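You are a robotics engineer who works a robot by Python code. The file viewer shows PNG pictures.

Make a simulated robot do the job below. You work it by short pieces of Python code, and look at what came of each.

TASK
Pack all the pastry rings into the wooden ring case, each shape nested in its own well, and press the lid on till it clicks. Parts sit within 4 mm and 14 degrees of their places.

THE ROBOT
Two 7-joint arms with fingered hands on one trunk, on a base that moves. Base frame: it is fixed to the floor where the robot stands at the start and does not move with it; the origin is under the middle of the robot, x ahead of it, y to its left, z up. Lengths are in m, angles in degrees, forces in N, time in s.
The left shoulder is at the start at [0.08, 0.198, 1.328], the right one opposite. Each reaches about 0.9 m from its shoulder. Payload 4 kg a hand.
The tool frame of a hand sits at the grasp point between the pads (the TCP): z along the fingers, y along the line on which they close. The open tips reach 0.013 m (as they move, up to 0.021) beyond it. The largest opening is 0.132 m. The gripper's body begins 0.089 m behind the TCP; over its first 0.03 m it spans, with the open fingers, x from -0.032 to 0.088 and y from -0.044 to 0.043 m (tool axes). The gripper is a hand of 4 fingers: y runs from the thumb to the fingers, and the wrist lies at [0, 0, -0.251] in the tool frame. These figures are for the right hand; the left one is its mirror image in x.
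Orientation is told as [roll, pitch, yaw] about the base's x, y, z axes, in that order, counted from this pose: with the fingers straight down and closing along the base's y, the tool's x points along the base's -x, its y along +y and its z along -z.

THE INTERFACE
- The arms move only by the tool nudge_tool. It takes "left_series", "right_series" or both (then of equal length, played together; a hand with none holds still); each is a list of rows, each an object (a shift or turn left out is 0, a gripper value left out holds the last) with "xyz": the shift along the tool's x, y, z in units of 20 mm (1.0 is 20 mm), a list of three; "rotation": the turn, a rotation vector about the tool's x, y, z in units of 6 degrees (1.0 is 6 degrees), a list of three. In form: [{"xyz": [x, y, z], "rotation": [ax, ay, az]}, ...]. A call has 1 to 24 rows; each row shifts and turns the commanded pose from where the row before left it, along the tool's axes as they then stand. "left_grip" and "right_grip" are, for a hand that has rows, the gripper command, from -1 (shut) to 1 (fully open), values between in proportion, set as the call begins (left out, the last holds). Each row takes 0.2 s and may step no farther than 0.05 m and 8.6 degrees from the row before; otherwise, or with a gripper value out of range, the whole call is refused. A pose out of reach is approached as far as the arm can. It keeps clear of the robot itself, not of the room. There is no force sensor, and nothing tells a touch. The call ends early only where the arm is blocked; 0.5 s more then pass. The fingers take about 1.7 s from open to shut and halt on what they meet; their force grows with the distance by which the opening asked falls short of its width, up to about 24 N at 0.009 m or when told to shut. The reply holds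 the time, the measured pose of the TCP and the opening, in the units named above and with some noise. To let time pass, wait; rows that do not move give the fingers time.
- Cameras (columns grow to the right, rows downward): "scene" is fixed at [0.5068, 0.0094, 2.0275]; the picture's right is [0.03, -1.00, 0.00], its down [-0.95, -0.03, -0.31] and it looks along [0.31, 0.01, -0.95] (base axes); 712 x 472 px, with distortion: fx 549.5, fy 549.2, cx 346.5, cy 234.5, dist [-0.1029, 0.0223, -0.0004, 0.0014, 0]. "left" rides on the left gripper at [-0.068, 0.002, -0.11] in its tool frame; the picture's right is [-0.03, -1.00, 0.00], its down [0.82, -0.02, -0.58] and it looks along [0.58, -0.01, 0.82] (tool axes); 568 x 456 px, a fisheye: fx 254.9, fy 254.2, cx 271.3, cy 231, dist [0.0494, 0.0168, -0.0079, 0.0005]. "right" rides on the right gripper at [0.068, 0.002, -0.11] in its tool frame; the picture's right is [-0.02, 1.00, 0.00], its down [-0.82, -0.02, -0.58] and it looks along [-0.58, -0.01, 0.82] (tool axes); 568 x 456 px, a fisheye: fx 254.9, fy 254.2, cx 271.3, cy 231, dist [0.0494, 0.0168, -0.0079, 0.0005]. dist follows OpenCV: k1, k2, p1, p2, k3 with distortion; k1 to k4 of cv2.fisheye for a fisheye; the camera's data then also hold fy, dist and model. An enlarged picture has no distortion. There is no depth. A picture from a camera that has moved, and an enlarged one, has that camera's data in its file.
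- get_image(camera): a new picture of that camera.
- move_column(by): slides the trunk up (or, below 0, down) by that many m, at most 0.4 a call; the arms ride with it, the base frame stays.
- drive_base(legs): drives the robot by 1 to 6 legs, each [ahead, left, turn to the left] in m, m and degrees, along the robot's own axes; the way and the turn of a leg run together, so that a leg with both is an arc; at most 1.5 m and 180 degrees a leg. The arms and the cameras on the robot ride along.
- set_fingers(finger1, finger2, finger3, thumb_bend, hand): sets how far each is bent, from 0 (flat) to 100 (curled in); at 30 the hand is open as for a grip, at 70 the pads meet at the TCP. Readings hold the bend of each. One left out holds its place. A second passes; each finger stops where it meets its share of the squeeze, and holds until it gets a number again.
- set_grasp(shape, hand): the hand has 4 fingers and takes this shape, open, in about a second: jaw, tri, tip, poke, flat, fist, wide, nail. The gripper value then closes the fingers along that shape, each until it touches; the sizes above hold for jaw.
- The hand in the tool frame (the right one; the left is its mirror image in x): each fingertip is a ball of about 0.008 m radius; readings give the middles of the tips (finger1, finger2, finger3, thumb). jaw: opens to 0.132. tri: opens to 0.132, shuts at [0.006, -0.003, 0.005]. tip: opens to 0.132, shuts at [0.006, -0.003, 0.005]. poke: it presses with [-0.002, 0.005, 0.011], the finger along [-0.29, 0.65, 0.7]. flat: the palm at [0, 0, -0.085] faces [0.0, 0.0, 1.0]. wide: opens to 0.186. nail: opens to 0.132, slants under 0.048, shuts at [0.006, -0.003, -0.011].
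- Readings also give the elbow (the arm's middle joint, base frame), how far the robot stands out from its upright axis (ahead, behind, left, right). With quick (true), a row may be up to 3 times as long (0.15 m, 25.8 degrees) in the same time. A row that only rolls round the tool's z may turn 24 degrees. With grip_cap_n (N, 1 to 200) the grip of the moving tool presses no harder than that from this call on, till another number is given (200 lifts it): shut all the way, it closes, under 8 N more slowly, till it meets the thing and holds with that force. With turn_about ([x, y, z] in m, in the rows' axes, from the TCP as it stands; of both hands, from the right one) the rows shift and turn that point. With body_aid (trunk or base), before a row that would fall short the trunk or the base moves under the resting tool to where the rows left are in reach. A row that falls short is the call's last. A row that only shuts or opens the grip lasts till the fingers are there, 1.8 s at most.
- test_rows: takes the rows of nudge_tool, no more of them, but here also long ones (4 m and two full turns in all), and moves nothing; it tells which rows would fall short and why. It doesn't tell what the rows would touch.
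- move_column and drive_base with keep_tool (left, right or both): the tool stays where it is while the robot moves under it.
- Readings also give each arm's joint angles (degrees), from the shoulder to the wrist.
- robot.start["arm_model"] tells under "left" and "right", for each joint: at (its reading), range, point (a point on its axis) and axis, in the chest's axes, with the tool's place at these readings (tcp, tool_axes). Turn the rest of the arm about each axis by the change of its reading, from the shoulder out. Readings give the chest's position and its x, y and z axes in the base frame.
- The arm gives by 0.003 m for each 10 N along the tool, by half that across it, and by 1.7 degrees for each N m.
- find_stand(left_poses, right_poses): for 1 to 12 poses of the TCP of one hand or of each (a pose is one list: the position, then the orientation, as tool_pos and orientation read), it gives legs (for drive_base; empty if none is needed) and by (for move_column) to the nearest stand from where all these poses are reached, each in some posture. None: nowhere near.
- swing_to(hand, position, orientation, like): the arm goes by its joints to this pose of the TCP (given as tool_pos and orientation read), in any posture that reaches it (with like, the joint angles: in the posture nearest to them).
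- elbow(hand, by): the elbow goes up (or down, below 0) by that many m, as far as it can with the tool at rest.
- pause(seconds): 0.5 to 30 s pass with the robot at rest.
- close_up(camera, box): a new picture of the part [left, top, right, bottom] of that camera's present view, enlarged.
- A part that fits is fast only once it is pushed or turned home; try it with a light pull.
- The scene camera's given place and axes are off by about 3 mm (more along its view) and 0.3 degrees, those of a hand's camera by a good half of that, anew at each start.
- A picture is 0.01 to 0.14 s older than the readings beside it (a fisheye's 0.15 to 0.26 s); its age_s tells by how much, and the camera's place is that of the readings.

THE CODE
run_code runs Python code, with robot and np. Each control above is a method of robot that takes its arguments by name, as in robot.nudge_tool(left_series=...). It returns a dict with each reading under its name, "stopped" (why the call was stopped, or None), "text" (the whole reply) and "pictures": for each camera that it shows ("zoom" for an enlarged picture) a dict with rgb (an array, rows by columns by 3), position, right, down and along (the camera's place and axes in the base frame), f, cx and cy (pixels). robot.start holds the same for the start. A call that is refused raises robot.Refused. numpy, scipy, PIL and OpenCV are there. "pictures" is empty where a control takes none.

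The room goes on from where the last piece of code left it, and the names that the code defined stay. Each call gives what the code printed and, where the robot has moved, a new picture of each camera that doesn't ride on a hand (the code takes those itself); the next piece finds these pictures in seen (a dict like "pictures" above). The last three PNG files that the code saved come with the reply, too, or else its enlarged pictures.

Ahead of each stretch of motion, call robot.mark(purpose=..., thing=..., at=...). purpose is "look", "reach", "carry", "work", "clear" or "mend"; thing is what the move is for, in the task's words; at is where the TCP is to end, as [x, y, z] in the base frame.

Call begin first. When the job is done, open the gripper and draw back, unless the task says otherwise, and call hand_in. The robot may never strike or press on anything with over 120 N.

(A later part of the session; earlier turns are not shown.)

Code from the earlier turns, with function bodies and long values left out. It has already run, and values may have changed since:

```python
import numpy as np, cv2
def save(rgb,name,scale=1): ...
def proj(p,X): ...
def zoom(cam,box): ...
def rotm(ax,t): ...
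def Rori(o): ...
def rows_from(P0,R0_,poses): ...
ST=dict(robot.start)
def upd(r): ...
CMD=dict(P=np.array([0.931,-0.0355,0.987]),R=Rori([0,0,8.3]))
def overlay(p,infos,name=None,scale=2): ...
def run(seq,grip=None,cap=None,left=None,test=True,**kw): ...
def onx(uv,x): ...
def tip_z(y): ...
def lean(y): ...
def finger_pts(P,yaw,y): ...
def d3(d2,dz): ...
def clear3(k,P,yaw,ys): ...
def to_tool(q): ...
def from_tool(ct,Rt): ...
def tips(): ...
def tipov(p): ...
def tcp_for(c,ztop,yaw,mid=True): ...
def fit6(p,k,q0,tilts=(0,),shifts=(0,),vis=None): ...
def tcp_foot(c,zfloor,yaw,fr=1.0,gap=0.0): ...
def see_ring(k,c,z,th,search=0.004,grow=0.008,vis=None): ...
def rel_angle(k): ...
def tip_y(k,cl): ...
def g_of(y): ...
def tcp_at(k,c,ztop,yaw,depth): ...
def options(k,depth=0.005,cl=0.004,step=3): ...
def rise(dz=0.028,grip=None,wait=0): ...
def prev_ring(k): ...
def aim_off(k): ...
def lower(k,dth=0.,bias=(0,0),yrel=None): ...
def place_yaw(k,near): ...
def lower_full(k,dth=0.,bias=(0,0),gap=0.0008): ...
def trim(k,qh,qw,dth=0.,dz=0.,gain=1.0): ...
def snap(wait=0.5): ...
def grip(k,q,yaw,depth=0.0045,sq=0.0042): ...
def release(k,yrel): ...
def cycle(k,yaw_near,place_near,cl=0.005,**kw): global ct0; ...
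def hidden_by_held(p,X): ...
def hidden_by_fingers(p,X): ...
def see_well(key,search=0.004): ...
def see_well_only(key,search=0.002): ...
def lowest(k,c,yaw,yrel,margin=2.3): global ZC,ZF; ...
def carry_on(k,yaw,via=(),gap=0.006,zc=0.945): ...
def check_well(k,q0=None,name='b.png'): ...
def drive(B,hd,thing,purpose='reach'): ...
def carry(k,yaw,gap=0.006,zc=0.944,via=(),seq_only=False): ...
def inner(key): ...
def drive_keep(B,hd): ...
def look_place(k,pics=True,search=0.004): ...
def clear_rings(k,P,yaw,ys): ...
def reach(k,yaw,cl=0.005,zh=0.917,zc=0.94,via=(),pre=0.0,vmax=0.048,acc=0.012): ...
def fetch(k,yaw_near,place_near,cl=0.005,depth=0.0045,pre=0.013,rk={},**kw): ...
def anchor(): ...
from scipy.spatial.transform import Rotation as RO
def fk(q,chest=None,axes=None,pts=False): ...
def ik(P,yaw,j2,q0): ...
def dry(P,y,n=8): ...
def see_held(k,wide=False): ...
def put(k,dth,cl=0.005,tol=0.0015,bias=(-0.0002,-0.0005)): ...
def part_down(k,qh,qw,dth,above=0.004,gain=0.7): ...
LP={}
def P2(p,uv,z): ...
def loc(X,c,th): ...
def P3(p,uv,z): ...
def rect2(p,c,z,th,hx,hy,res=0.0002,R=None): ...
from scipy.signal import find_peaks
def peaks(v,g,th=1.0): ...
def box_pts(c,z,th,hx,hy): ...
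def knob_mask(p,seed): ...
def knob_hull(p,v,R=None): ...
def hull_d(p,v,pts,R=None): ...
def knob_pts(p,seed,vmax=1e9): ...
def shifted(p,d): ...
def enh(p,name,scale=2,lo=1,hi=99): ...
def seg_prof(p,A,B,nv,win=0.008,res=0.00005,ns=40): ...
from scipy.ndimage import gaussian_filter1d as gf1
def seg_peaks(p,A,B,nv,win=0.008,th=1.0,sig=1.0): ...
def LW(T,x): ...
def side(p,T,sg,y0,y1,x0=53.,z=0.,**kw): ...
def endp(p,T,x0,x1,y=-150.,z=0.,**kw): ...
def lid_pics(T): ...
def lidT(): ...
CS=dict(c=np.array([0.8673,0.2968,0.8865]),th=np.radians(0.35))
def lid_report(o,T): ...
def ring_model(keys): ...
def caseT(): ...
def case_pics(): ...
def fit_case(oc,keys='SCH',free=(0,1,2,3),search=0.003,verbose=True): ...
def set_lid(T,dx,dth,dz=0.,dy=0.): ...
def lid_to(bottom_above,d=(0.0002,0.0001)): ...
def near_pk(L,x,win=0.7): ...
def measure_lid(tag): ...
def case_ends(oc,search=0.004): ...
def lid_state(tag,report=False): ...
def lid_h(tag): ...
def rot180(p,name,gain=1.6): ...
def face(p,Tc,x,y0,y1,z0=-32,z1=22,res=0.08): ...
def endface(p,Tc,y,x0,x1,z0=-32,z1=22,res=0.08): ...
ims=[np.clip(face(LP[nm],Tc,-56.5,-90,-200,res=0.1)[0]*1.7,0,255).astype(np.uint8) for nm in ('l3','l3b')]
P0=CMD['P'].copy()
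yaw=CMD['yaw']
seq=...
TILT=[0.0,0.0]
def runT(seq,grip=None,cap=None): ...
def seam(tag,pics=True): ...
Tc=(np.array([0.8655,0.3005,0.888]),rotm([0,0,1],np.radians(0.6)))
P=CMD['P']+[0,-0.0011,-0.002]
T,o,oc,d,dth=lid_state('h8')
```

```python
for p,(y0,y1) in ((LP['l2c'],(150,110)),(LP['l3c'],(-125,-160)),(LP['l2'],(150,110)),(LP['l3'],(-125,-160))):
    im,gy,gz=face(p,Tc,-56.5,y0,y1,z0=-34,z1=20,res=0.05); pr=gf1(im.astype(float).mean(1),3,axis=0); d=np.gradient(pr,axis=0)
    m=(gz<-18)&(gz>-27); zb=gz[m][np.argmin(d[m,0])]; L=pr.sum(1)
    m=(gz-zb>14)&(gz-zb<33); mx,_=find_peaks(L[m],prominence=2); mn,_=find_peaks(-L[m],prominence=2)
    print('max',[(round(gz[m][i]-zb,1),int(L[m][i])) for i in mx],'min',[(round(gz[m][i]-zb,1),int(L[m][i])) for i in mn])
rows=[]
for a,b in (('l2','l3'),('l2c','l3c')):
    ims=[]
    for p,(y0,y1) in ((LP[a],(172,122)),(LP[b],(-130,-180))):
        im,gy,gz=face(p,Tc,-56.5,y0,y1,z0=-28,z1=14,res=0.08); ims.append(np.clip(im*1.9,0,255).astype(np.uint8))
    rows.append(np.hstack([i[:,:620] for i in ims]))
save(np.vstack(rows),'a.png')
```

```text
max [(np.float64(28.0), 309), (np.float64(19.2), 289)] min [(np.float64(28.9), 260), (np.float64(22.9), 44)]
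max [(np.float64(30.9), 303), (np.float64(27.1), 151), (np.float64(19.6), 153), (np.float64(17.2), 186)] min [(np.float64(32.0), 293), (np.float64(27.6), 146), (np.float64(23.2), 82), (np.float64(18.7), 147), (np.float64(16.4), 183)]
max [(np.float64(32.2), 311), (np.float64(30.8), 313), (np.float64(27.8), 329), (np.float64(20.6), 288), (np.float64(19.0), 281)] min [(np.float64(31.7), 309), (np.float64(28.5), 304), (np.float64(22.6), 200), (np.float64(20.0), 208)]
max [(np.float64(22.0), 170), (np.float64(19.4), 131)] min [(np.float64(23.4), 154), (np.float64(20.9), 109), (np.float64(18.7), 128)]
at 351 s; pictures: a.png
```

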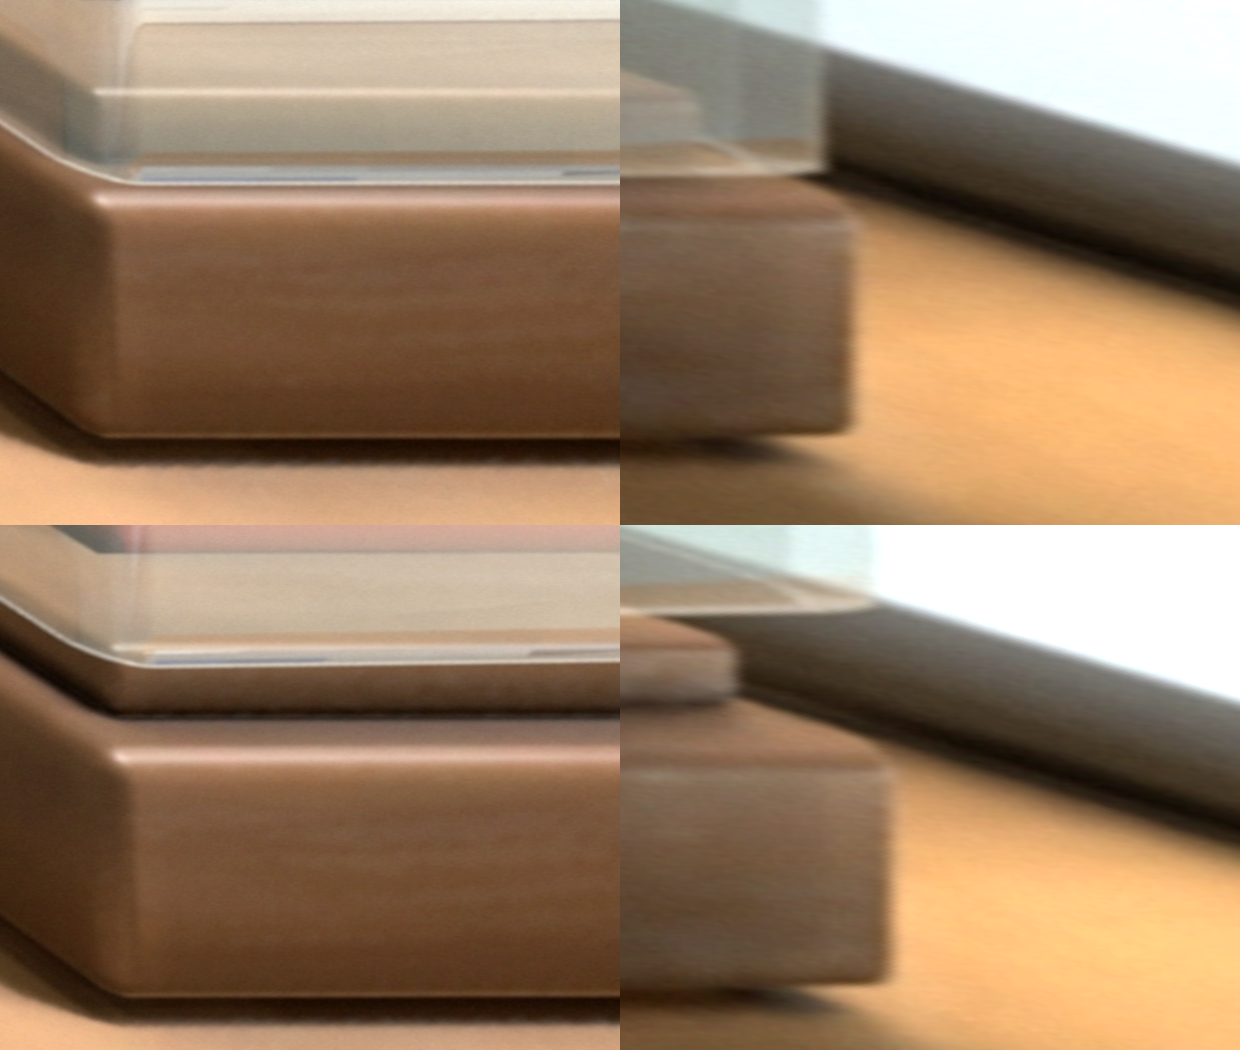

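```python
P0=CMD['P'].copy(); yaw=CMD['yaw']
runT([(P0+[-0.0006,0,-dz],yaw) for dz in (0.001,0.004,0.0072)]); snap(); tips()
seam('h9'); T,o,oc=lid_h('h9')
```

```text
t 352.1 err [-1.4  4.   1.6] ori [0.5, 0.7, -88.1] w 7.2 chest z 1.3106
  tips [[17.9, 13.1, 5.4], [-18.0, 12.2, 5.4], [-18.0, -10.7, 3.3], [18.1, -10.0, 4.9]] [67.0, 68.0, 68.0, 69.0] 352.6
  lid edge above case foot (square end, hex end): [(np.float64(20.7), np.float64(-23.7)), (np.float64(20.8), np.float64(-23.5))]
40 L [(45.8, 1.7), (46.55, 2.3), (47.15, 11.4), (48.05, 5.4), (49.35, 0.7), (52.3, 7.1), (56.0, 3.1), (56.85, 9.8)] 
   R [(45.55, 0.8), (46.25, 10.1), (47.55, 1.7), (49.0, 1.8), (50.25, 0.7), (51.6, 11.2), (54.85, 5.0), (55.4, 4.2), (56.25, 13.4)]
65 L [(46.4, 3.1), (46.95, 11.9), (48.0, 5.9), (52.1, 3.2), (55.8, 1.4), (56.65, 4.8)] 
   R [(46.1, 10.1), (47.3, 1.3), (48.35, 0.6), (51.5, 9.5), (55.2, 5.7), (56.1, 11.0)]
88 L [(46.3, 4.6), (46.85, 12.5), (47.9, 4.9), (52.0, 2.6), (56.5, 3.1)] 
   R [(46.05, 7.0), (47.4, 1.5), (47.95, 1.7), (49.9, 0.7), (51.4, 3.5), (55.05, 5.4), (56.0, 3.8)]
farL [(47.15, 2.5), (52.35, 3.7), (53.45, 6.6), (57.05, 1.1), (58.1, 5.6)]
farR [(45.45, 0.8), (56.65, 88.4)]
endL [(-120.85, 1.6), (-124.3, 1.6), (-131.2, 10.4), (-148.35, 1.1), (-152.25, 5.3), (-155.9, 3.3), (-161.15, 3.0), (-162.45, 25.9), (-163.75, 1.0)]
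endR [(-124.95, 3.7), (-130.55, 2.1), (-145.0, 3.5), (-150.45, 1.7), (-151.65, 9.1), (-154.7, 1.2), (-160.65, 4.4), (-161.9, 17.4), (-163.25, 2.6)]
  case S [0.8666 0.2959 0.885 ] th 0.56 tilt [0. 0.] n {'S': 414} inl 397 med 0.30
  case H [0.8666 0.2957 0.8854] th 0.85 tilt [0. 0.] n {'H': 494} inl 486 med 0.34
  S [0.8657 0.3984 0.885 ] H [0.8681 0.1945 0.8854] -> c [0.8669 0.2958 0.8852] th 0.68 len 203.9
  model lid - case [ 0.   0.2 17.3] dth -0.04
at 353 s; pictures: scene, a.png, b.png
```

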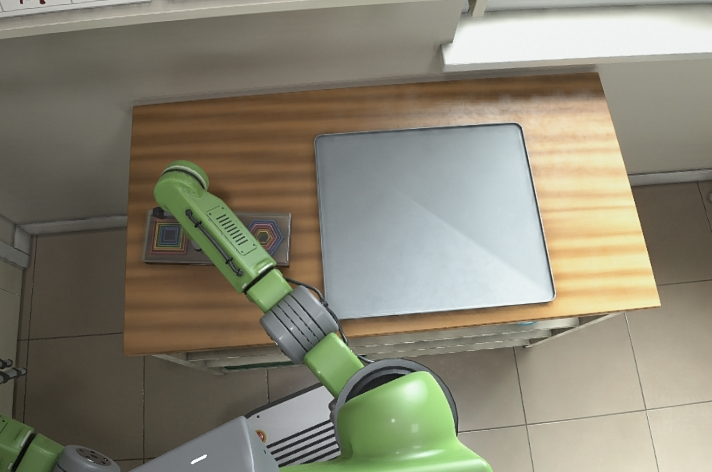

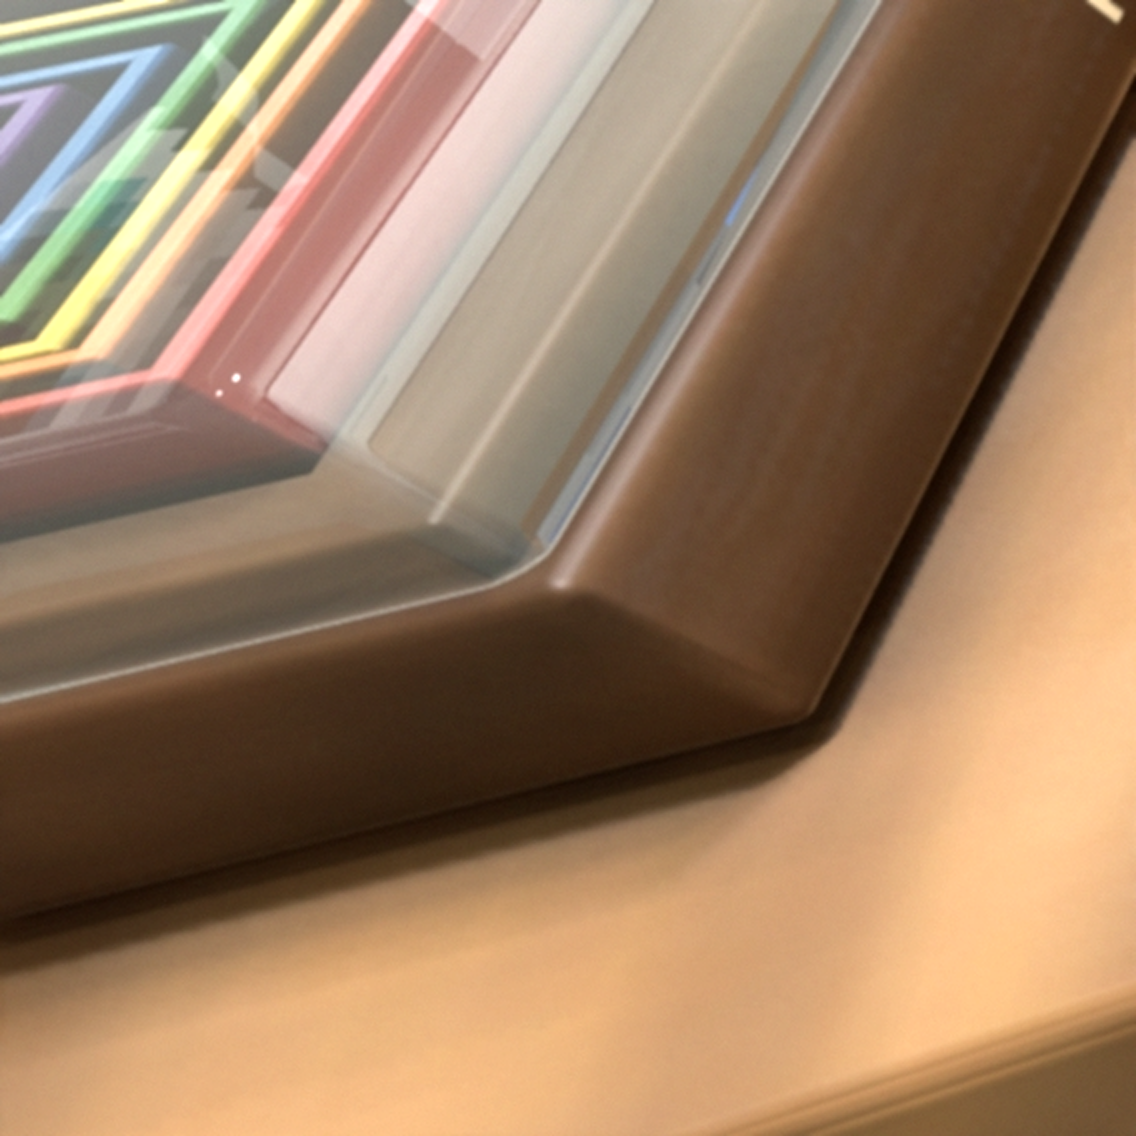

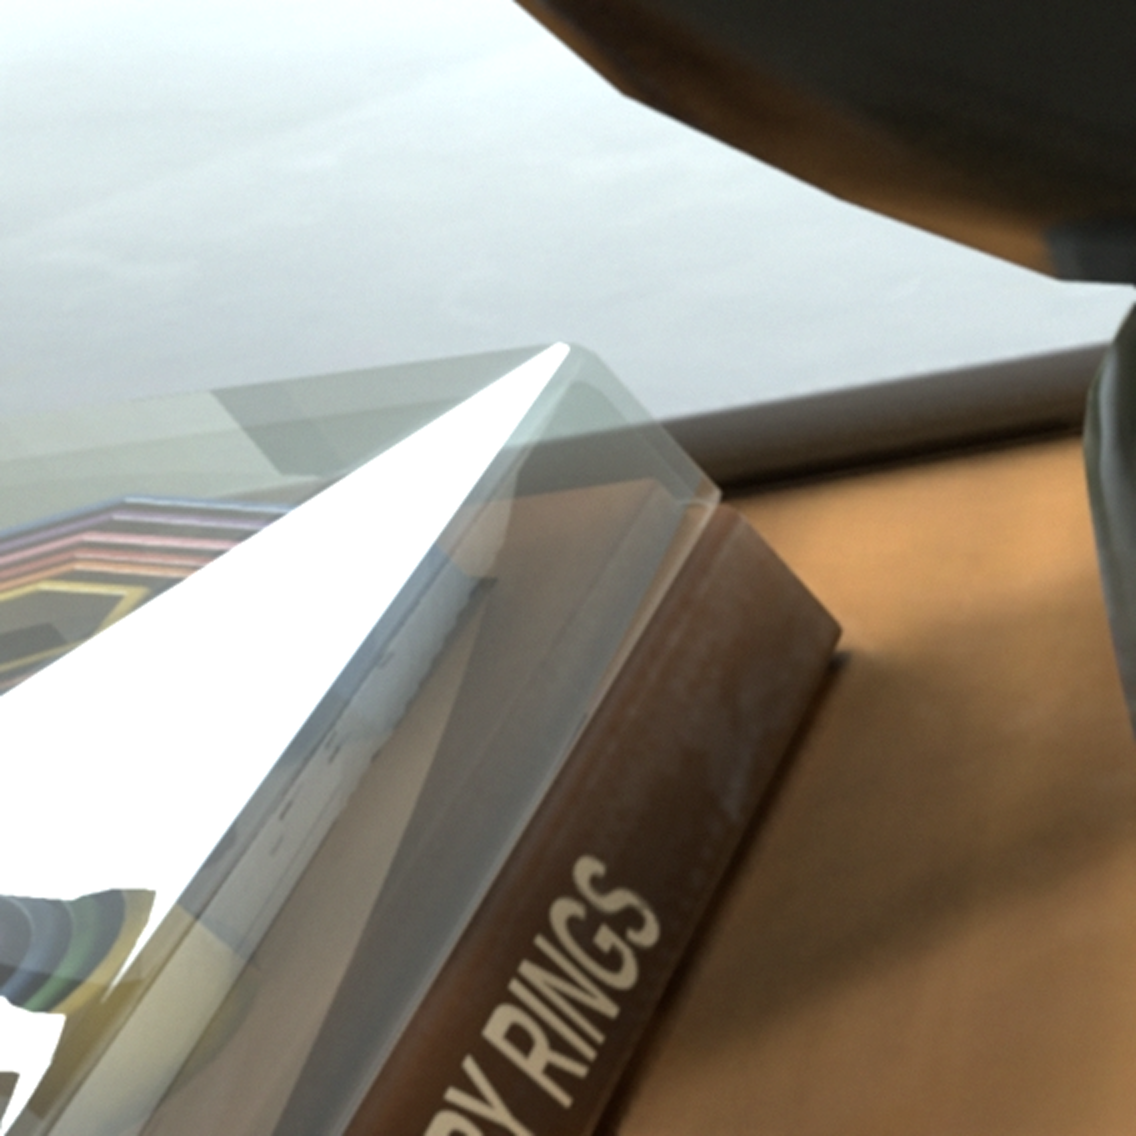

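```python
PN=CMD['P'].copy(); yaw=CMD['yaw']; ZSEAT=ST['right_tool_pos'][2]; print(PN,ZSEAT)
robot.mark(purpose='work',thing='lid',at=(PN+[0,0,-0.002]).tolist())
try:
    runT([(PN+[0,0,-dz],yaw) for dz in (0.004,0.008,0.012,0.015,0.017,0.017)]); snap(); tips()
except RuntimeError as e: print(e)
seam('h10',pics=False); T,o,oc=lid_h('h10'); overlay(o['K'],[],'a.png'); LP['h10l']=zoom('left',[490,225,568,345]); rot180(LP['h10l'],'b.png')
```

```text
[0.86543298 0.29677058 0.91834637] 0.9198
  t 353.9 err [-1.1  3.6 17.8] ori [1.1, 1.2, -88.0] w 9.5 chest z 1.3102
  tips [[17.9, 13.1, 5.4], [-18.2, 12.0, 4.1], [-18.4, -11.7, 4.6], [19.1, -11.4, 5.3]] [68.0, 68.0, 69.0, 68.0] 354.4
  lid edge above case foot (square end, hex end): [(np.float64(33.0), np.float64(-21.9)), (np.float64(18.6), np.float64(-21.2))]
40 L [(45.65, 1.3), (47.7, 1.8), (48.35, 11.2), (50.05, 5.0), (53.55, 7.3), (57.6, 3.2), (58.2, 10.5), (60.2, 0.8)] 
   R [(45.9, 12.3), (47.1, 1.6), (47.8, 2.2), (49.0, 1.3), (51.4, 11.8), (54.6, 6.1), (55.25, 4.1), (56.05, 14.9)]
65 L [(48.1, 9.8), (49.85, 5.0), (51.3, 0.6), (53.2, 3.2), (57.0, 1.5), (57.85, 4.9)] 
   R [(45.65, 10.0), (46.9, 1.2), (47.35, 0.7), (48.3, 0.7), (49.2, 0.9), (51.2, 8.7), (52.2, 1.0), (53.15, 0.8), (54.95, 5.7), (55.85, 10.5)]
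88 L [(47.95, 8.6), (49.7, 4.7), (53.05, 2.8), (56.95, 0.6), (57.6, 3.2)] 
   R [(45.55, 6.7), (46.55, 1.1), (46.95, 1.0), (47.7, 0.9), (48.5, 0.8), (49.45, 1.7), (51.05, 3.2), (54.75, 5.5), (55.65, 4.1)]
farL [(50.0, 4.4), (51.6, 2.8), (54.65, 4.2), (55.55, 7.4), (59.35, 1.1), (60.35, 5.8)]
farR [(56.95, 85.0)]
endL [(-121.25, 2.2), (-125.9, 1.0), (-127.85, 1.4), (-131.45, 1.7), (-137.9, 9.3), (-155.6, 1.0), (-158.35, 3.6), (-163.05, 3.0)]
endR [(-123.15, 4.3), (-129.65, 3.7), (-136.25, 2.1), (-138.6, 2.6), (-143.95, 2.7), (-150.0, 3.1), (-156.55, 9.4), (-160.9, 1.1)]
  case S [0.8655 0.2957 0.87  ] th 0.44 tilt [0. 0.] n {'S': 411} inl 389 med 0.33
  case H [0.8653 0.2954 0.8721] th 0.88 tilt [0. 0.] n {'H': 458} inl 340 med 0.52
  S [0.8647 0.3982 0.87  ] H [0.8669 0.1943 0.8721] -> c [0.8658 0.2956 0.8711] th 0.61 len 204.0
  model lid - case [ 1.1  0.5 14.5] dth 0.03
at 354 s; pictures: scene, a.png, b.png
```

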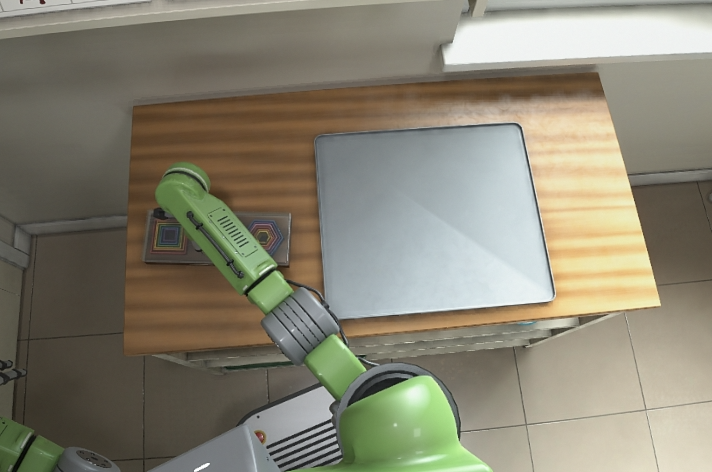

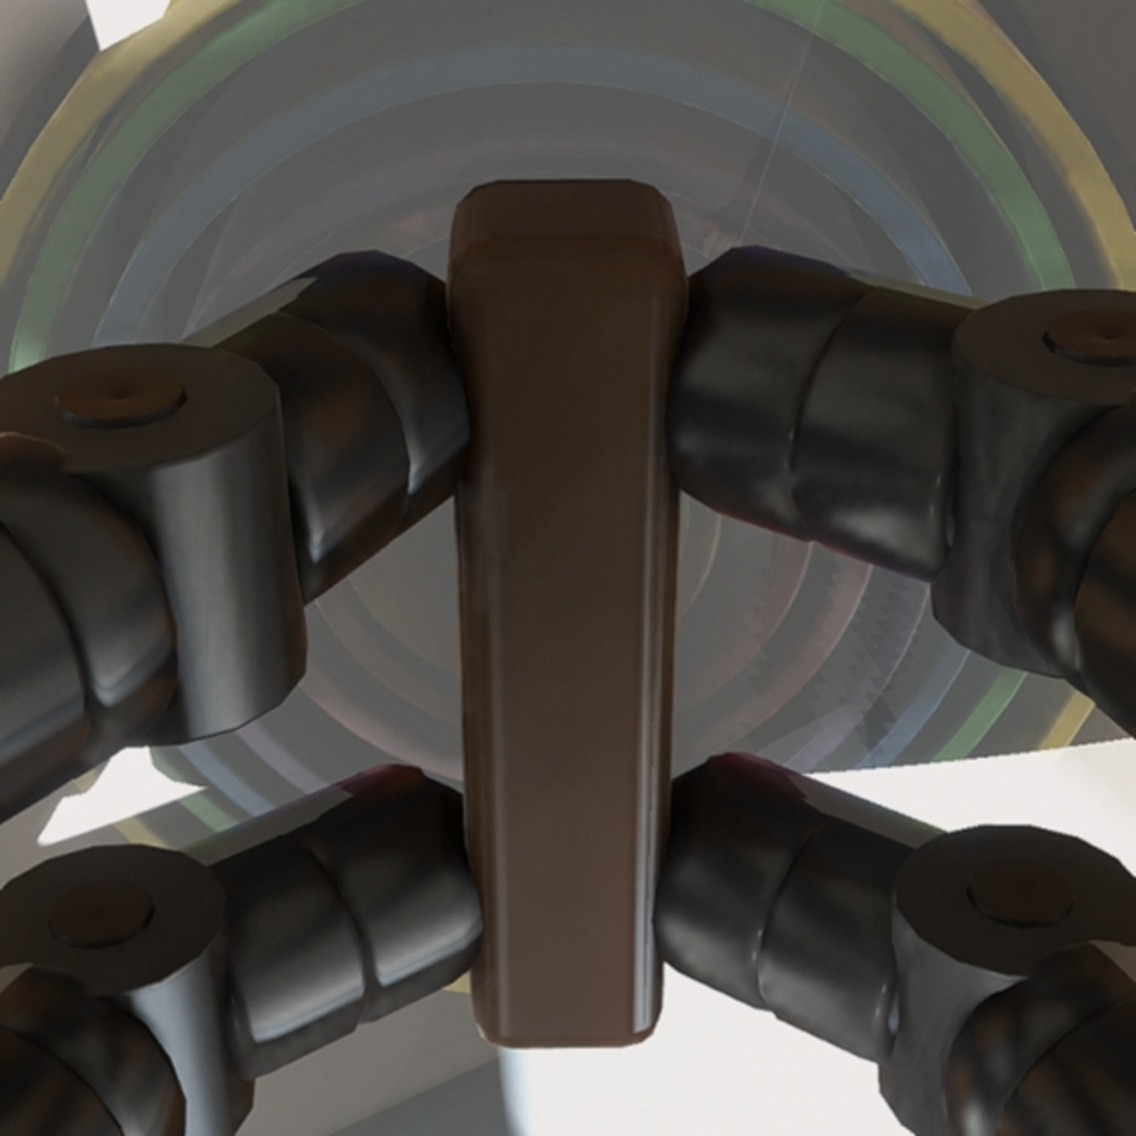

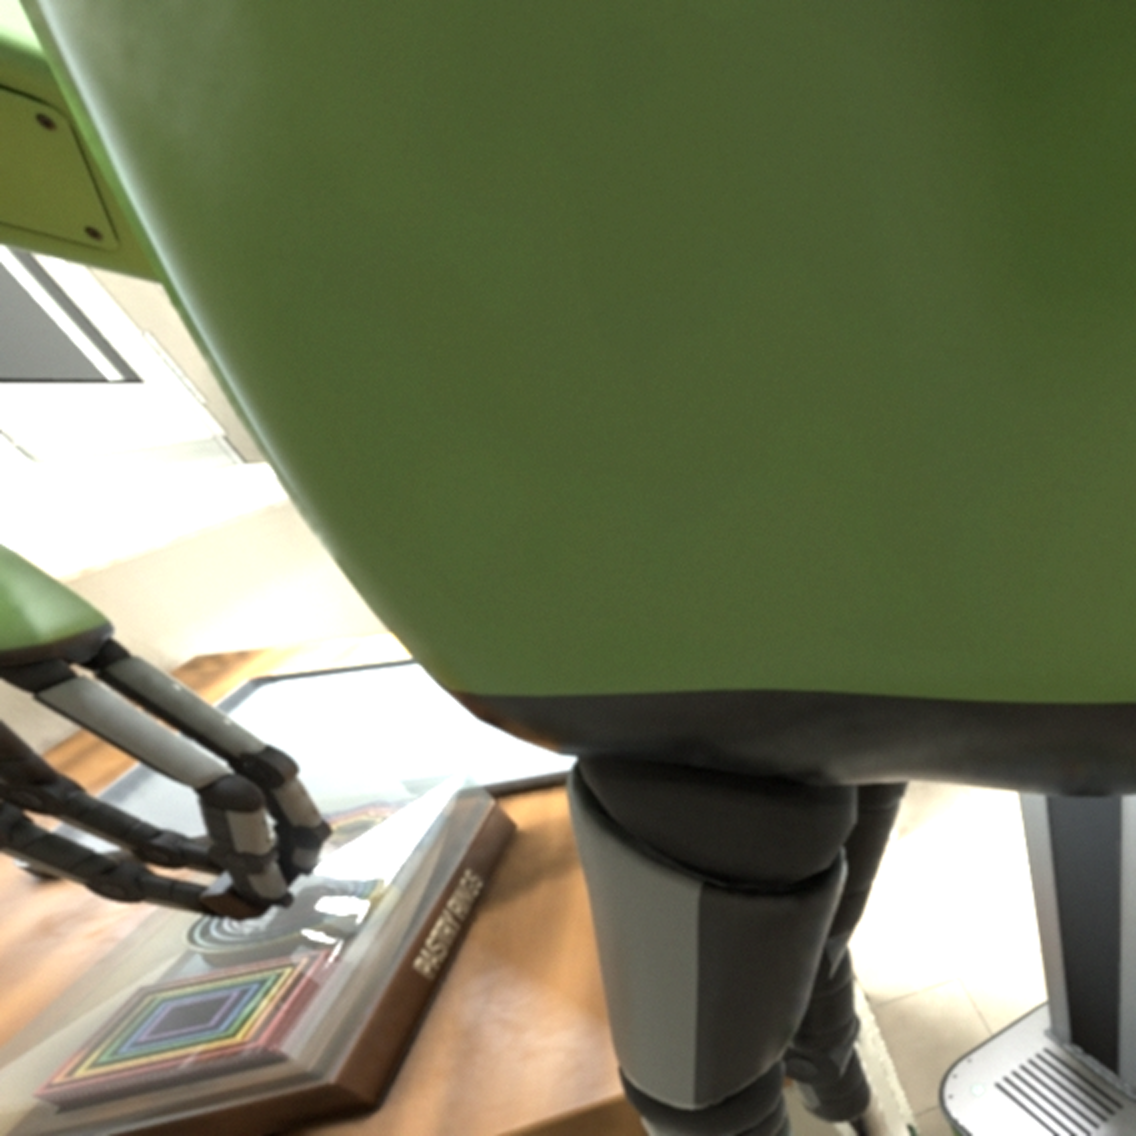

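```python
def seam_img(pairs,name='a.png'):
    rows=[]
    for a,b in pairs:
        ims=[]
        for p,(y0,y1) in ((LP[a],(172,122)),(LP[b],(-125,-175))):
            im,gy,gz=face(p,Tc,-56.5,y0,y1,z0=-28,z1=6,res=0.08); ims.append(np.clip(im*1.9,0,255).astype(np.uint8))
        rows.append(np.hstack([i[:,:620] for i in ims]))
    save(np.vstack(rows),name)
def seam_prof(a,b):
    for p,(y0,y1) in ((LP[a],(150,110)),(LP[b],(-125,-160))):
        im,gy,gz=face(p,Tc,-56.5,y0,y1,z0=-34,z1=20,res=0.05); pr=gf1(im.astype(float).mean(1),3,axis=0); d=np.gradient(pr,axis=0)
        m=(gz<-18)&(gz>-27); zb=gz[m][np.argmin(d[m,0])]; L=pr.sum(1); m=(gz-zb>15)&(gz-zb<30); mx,_=find_peaks(L[m],prominence=2); mn,_=find_peaks(-L[m],prominence=2)
        print(a,round(zb,1),'max',[(round(float(gz[m][i]-zb),1),int(L[m][i])) for i in mx],'min',[(round(float(gz[m][i]-zb),1),int(L[m][i])) for i in mn])
seam_img([('l2','l3'),('h9a','h9b'),('h10a','h10b')])
for a,b in [('l2','l3'),('h9a','h9b'),('h10a','h10b')]: seam_prof(a,b)
rot180(LP['h10a'],'b.png'); rot180(LP['h10b'],'c.png')
```

```text
l2 -21.1 max [(27.8, 329), (20.6, 288), (19.0, 281)] min [(28.5, 304), (22.6, 200), (20.0, 208)]
l2 -21.4 max [(22.0, 170), (19.4, 131)] min [(23.4, 154), (20.9, 109), (18.7, 128)]
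h9a -23.7 max [(28.0, 336), (21.0, 293), (19.2, 283)] min [(28.8, 309), (22.9, 204), (20.4, 200)]
h9a -23.5 max [(21.4, 197), (17.3, 169)] min [(23.0, 166), (20.3, 124), (16.7, 166)]
h10a -21.9 max [(27.9, 321), (19.9, 294), (19.1, 269)] min [(28.6, 291), (22.2, 201), (19.5, 258)]
h10a -21.2 max [(25.8, 186), (19.1, 198), (16.0, 166)] min [(26.4, 183), (20.8, 166), (17.7, 134)]
at 354 s; pictures: a.png, b.png, c.png
```

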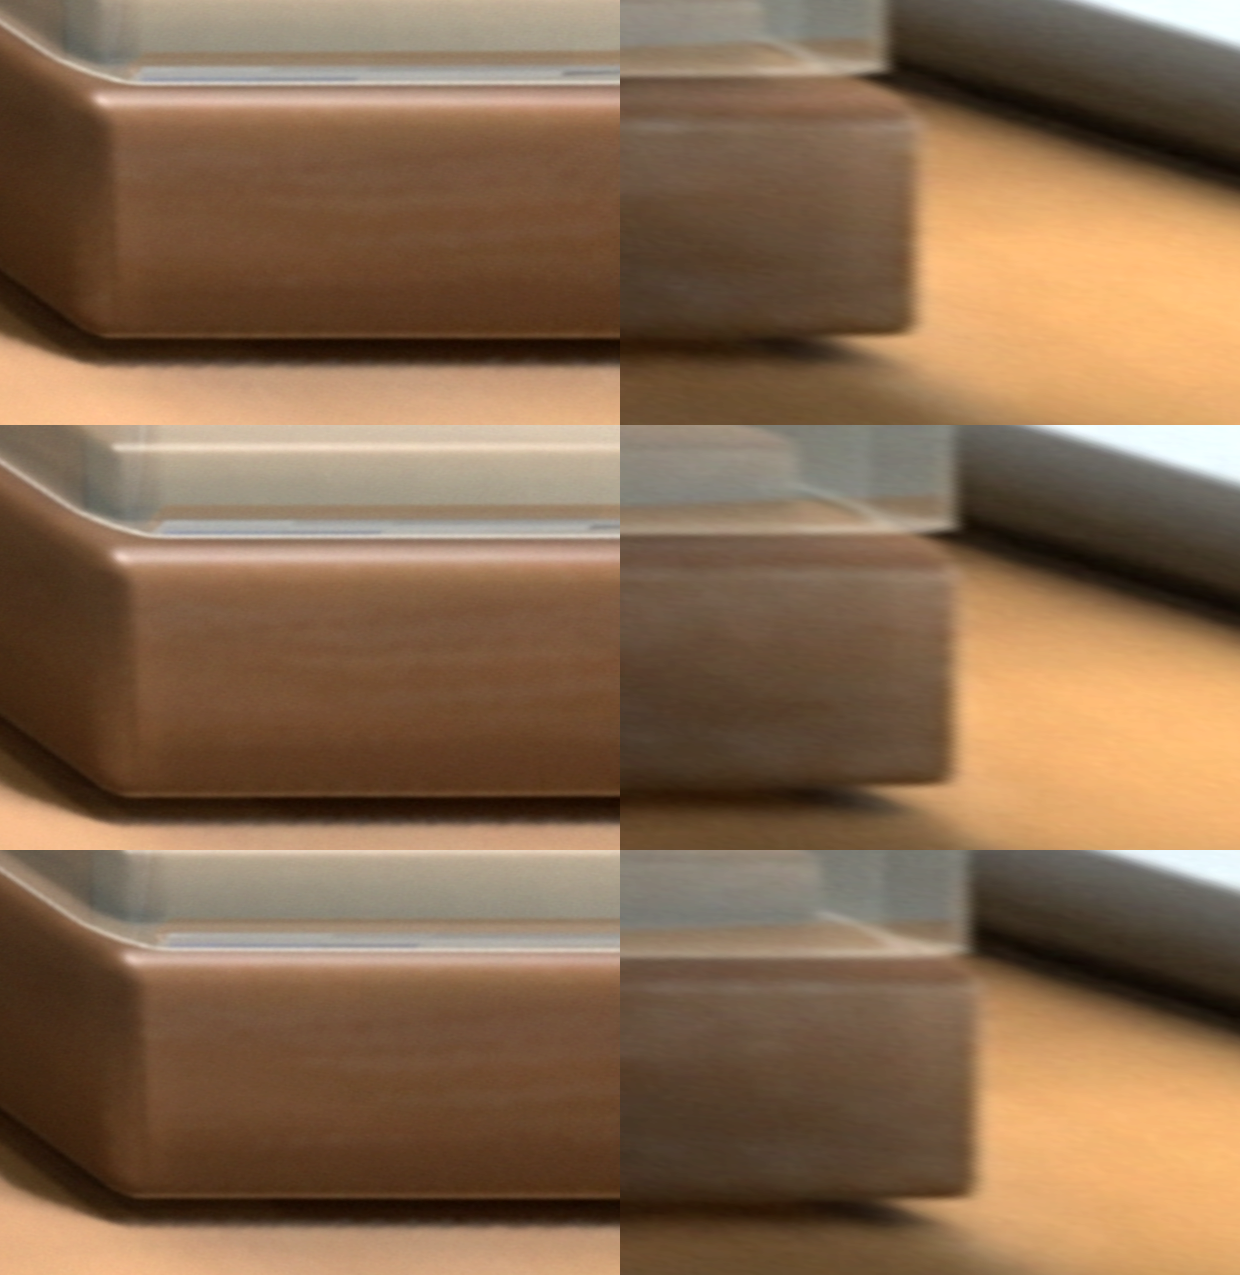

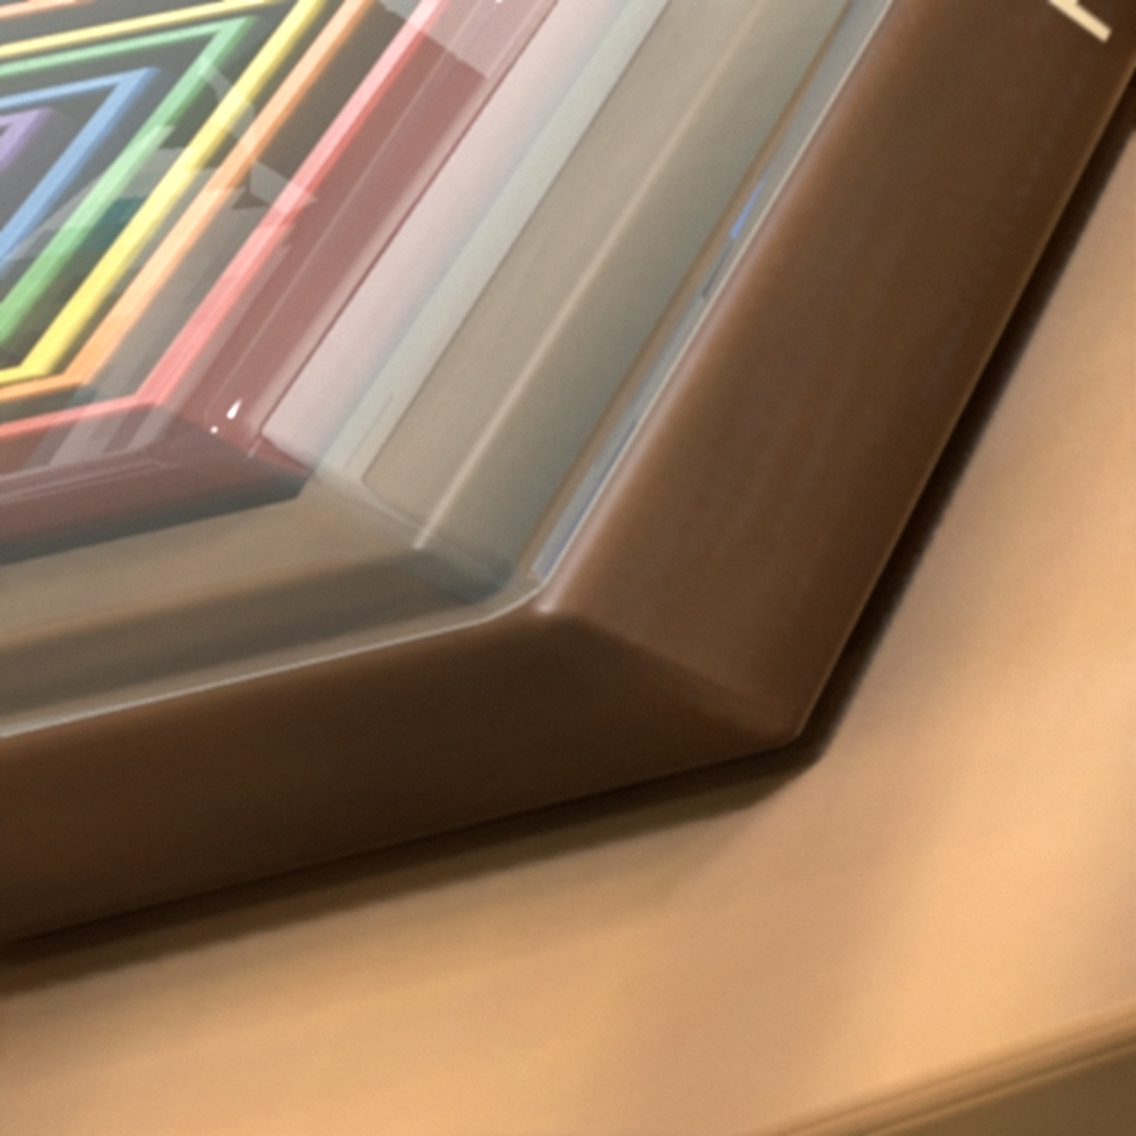

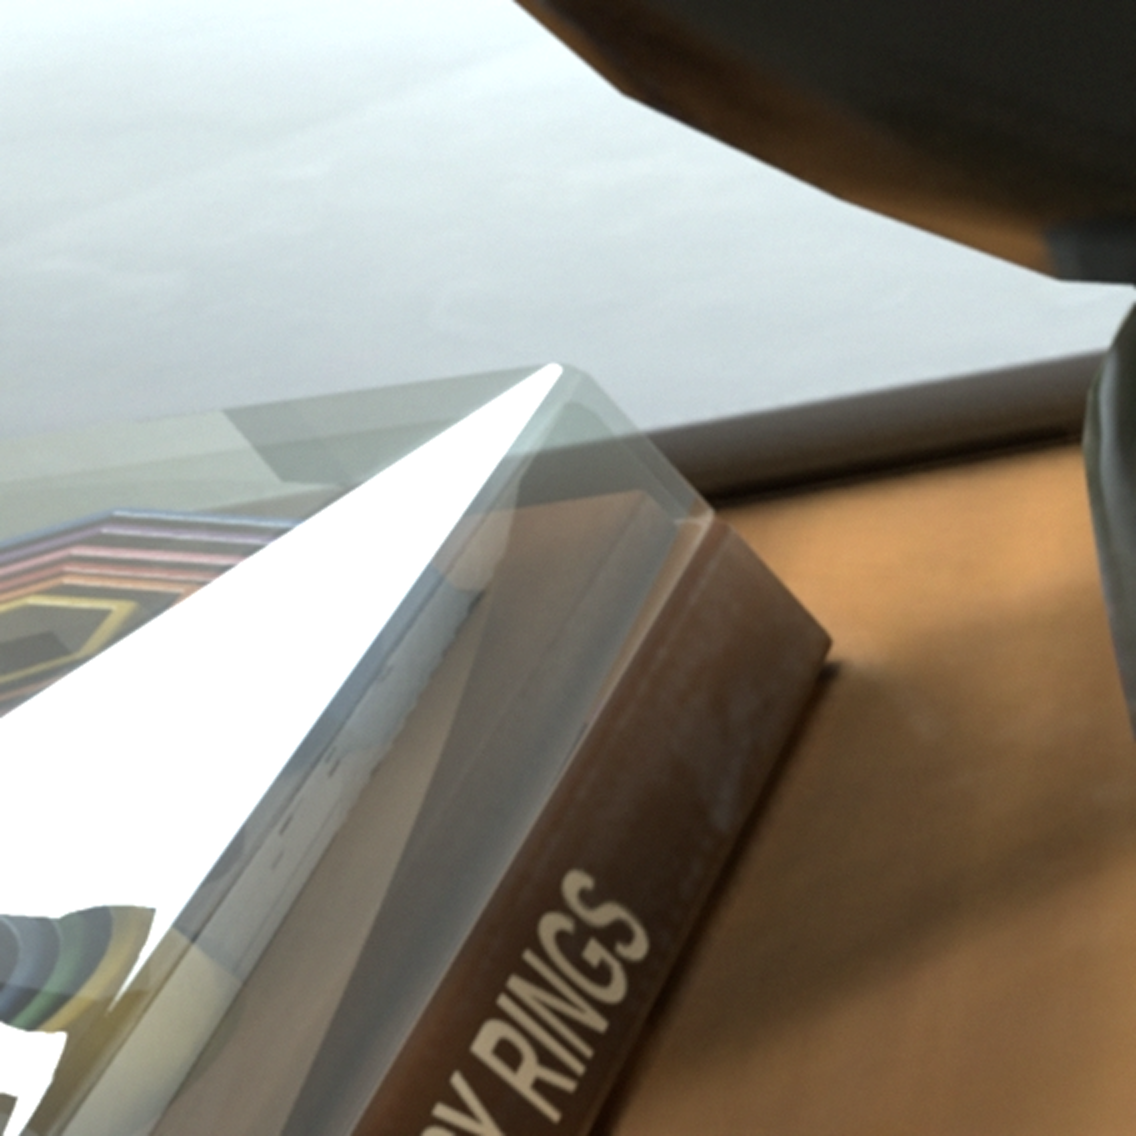

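```python
robot.mark(purpose='work',thing='lid',at=(PN+[0,0,0.001]).tolist())
runT([(PN+[0,0,dz],yaw) for dz in (-0.012,-0.007,-0.003,-0.0005,0.001)]); snap(); tips(); print('tcp z',ST['right_tool_pos'][2],'seat before click',ZSEAT)
seam('h11',pics=False); seam_prof('h11a','h11b'); T,o,oc=lid_h('h11')
seam_img([('h9a','h9b'),('h10a','h10b'),('h11a','h11b')])
```

```text
t 355.6 err [-1.3  3.7  0.9] ori [0.5, 0.7, -88.1] w 9.1 chest z 1.309
  tips [[17.9, 13.1, 5.4], [-17.9, 11.6, 4.2], [-18.4, -11.7, 4.6], [19.1, -11.4, 5.3]] [67.0, 68.0, 68.0, 68.0] 356.2
tcp z 0.9202 seat before click 0.9198
  lid edge above case foot (square end, hex end): [(np.float64(19.7), np.float64(-20.5)), (np.float64(19.8), np.float64(-20.6))]
h11a -20.5 max [(27.8, 335), (19.9, 306), (19.1, 278)] min [(28.6, 305), (22.2, 212), (19.4, 268)]
h11a -20.6 max [(20.4, 167)] min [(22.1, 144), (19.1, 112)]
40 L [(46.8, 1.9), (47.4, 12.0), (49.05, 5.5), (52.6, 7.5), (56.35, 3.2), (57.2, 11.0), (59.1, 0.9)] 
   R [(45.5, 0.8), (46.15, 9.7), (47.45, 1.8), (48.75, 1.9), (50.05, 0.7), (51.55, 10.6), (54.8, 5.0), (56.2, 12.9)]
65 L [(46.0, 0.7), (47.3, 10.7), (49.0, 5.5), (50.4, 0.6), (52.4, 3.4), (56.15, 1.8), (57.0, 5.4)] 
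   R [(46.05, 9.7), (47.25, 1.4), (48.2, 0.6), (51.4, 8.8), (53.45, 0.7), (55.15, 5.5), (56.05, 10.3)]
88 L [(47.25, 9.6), (48.9, 5.0), (52.3, 3.0), (56.2, 0.7), (56.85, 3.5)] 
   R [(45.95, 6.6), (47.3, 1.3), (47.8, 1.6), (49.75, 0.7), (51.3, 3.3), (55.0, 5.0), (55.95, 3.7)]
farL [(48.25, 3.1), (49.85, 1.2), (52.6, 3.6), (53.8, 6.6), (57.45, 0.9), (58.45, 5.6)]
farR [(45.35, 0.8), (56.5, 83.3)]
endL [(-122.9, 1.6), (-126.3, 1.6), (-133.05, 9.1), (-150.5, 1.0), (-152.65, 3.2), (-154.45, 3.6), (-158.05, 3.4), (-161.6, 2.4), (-162.9, 27.7)]
endR [(-120.75, 2.0), (-126.0, 3.6), (-132.35, 2.3), (-143.3, 2.7), (-147.15, 2.9), (-152.05, 9.4), (-161.05, 4.0), (-162.3, 18.1), (-163.55, 2.0)]
  case S [0.866  0.296  0.8875] th 0.55 tilt [0. 0.] n {'S': 411} inl 384 med 0.31
  case H [0.8659 0.2958 0.8878] th 0.89 tilt [0. 0.] n {'H': 500} inl 488 med 0.36
  S [0.865  0.3985 0.8875] H [0.8675 0.1946 0.8878] -> c [0.8663 0.2959 0.8877] th 0.69 len 203.9
  model lid - case [ 0.6  0.1 15.9] dth -0.05
at 356 s; pictures: scene, a.png
```

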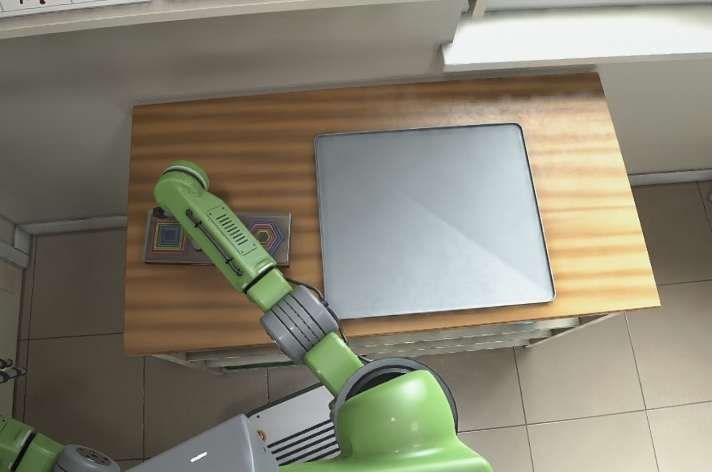

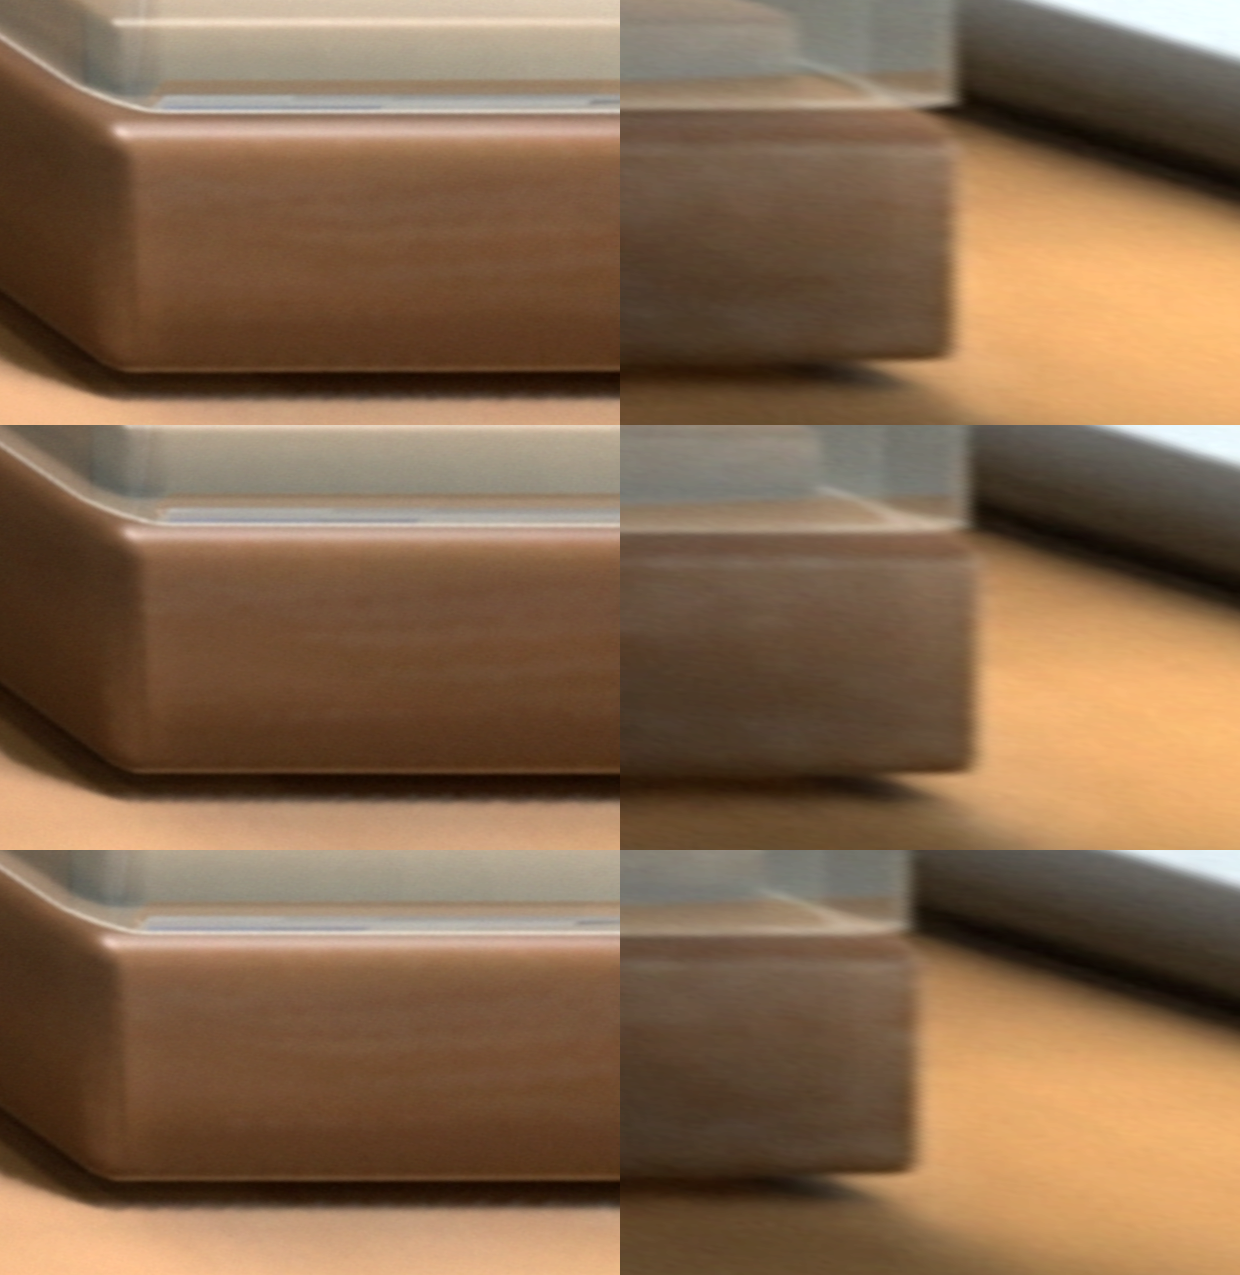

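```python
robot.mark(purpose='work',thing='lid',at=(PN+[0,0,0.0028]).tolist())
runT([(PN+[0,0,dz],yaw) for dz in (0.002,0.0028)]); snap(); tips(); print('tcp z',ST['right_tool_pos'][2])
seam('h12',pics=False); seam_prof('h12a','h12b'); T,o,oc=lid_h('h12')
seam_img([('h9a','h9b'),('h11a','h11b'),('h12a','h12b')]); rot180(LP['h12a'],'b.png'); rot180(LP['h12b'],'c.png')
```

```text
t 357.0 err [-2.1  3.1 -0.5] ori [0.5, 0.7, -88.1] w 8.7 chest z 1.3091
  tips [[17.9, 13.1, 5.4], [-17.9, 11.6, 4.2], [-18.4, -11.7, 4.6], [19.1, -11.4, 5.3]] [67.0, 68.0, 68.0, 68.0] 357.5
tcp z 0.9208
  lid edge above case foot (square end, hex end): [(np.float64(33.1), np.float64(-21.3)), (np.float64(20.1), np.float64(-22.1))]
h12a -21.3 max [(27.9, 372), (19.9, 341), (19.1, 312)] min [(28.7, 339), (22.2, 239), (19.5, 300)]
h12a -22.1 max [(27.3, 181), (20.6, 188), (17.4, 161)] min [(27.9, 178), (22.4, 159), (19.3, 126)]
40 L [(46.55, 1.8), (47.2, 11.2), (48.8, 4.7), (50.4, 0.6), (52.35, 7.1), (56.05, 3.0), (56.9, 9.7)] 
   R [(45.45, 1.0), (46.1, 10.4), (47.45, 1.4), (49.0, 2.0), (51.45, 11.5), (54.75, 5.1), (55.25, 4.4), (56.1, 14.4)]
65 L [(45.85, 0.6), (47.05, 9.7), (48.7, 5.2), (52.1, 3.2), (55.8, 1.4), (56.65, 4.9)] 
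   R [(46.1, 10.0), (47.3, 1.2), (48.3, 0.8), (49.65, 0.7), (51.45, 9.6), (52.4, 0.7), (53.7, 0.8), (55.1, 6.0), (56.05, 11.8)]
88 L [(46.9, 8.8), (48.6, 4.8), (51.95, 2.7), (55.85, 0.7), (56.5, 3.3)] 
   R [(46.05, 7.2), (47.45, 1.6), (48.05, 1.8), (51.4, 3.6), (55.05, 5.6), (56.0, 4.1)]
farL [(48.35, 3.1), (52.65, 3.8), (53.9, 6.3), (57.5, 1.2), (58.5, 5.7)]
farR [(45.4, 1.5), (55.8, 90.7)]
endL [(-122.75, 1.7), (-126.0, 1.6), (-132.0, 11.1), (-148.35, 1.0), (-151.6, 3.3), (-153.75, 3.4), (-160.35, 2.4), (-161.6, 31.3), (-163.05, 4.0)]
endR [(-120.55, 0.9), (-125.1, 3.8), (-131.65, 2.1), (-134.7, 2.6), (-141.85, 2.8), (-151.2, 10.6), (-155.65, 1.2), (-160.1, 4.4), (-161.35, 19.9), (-162.85, 3.1)]
  case S [0.8659 0.296  0.8889] th 0.40 tilt [0. 0.] n {'S': 412} inl 395 med 0.32
  case H [0.8659 0.2957 0.8889] th 0.68 tilt [0. 0.] n {'H': 495} inl 486 med 0.31
  S [0.8652 0.3985 0.8889] H [0.8671 0.1945 0.8889] -> c [0.8662 0.2959 0.8889] th 0.54 len 204.0
  model lid - case [ 0.7  0.2 16.4] dth 0.10
at 357 s; pictures: scene, a.png, b.png, c.png
```

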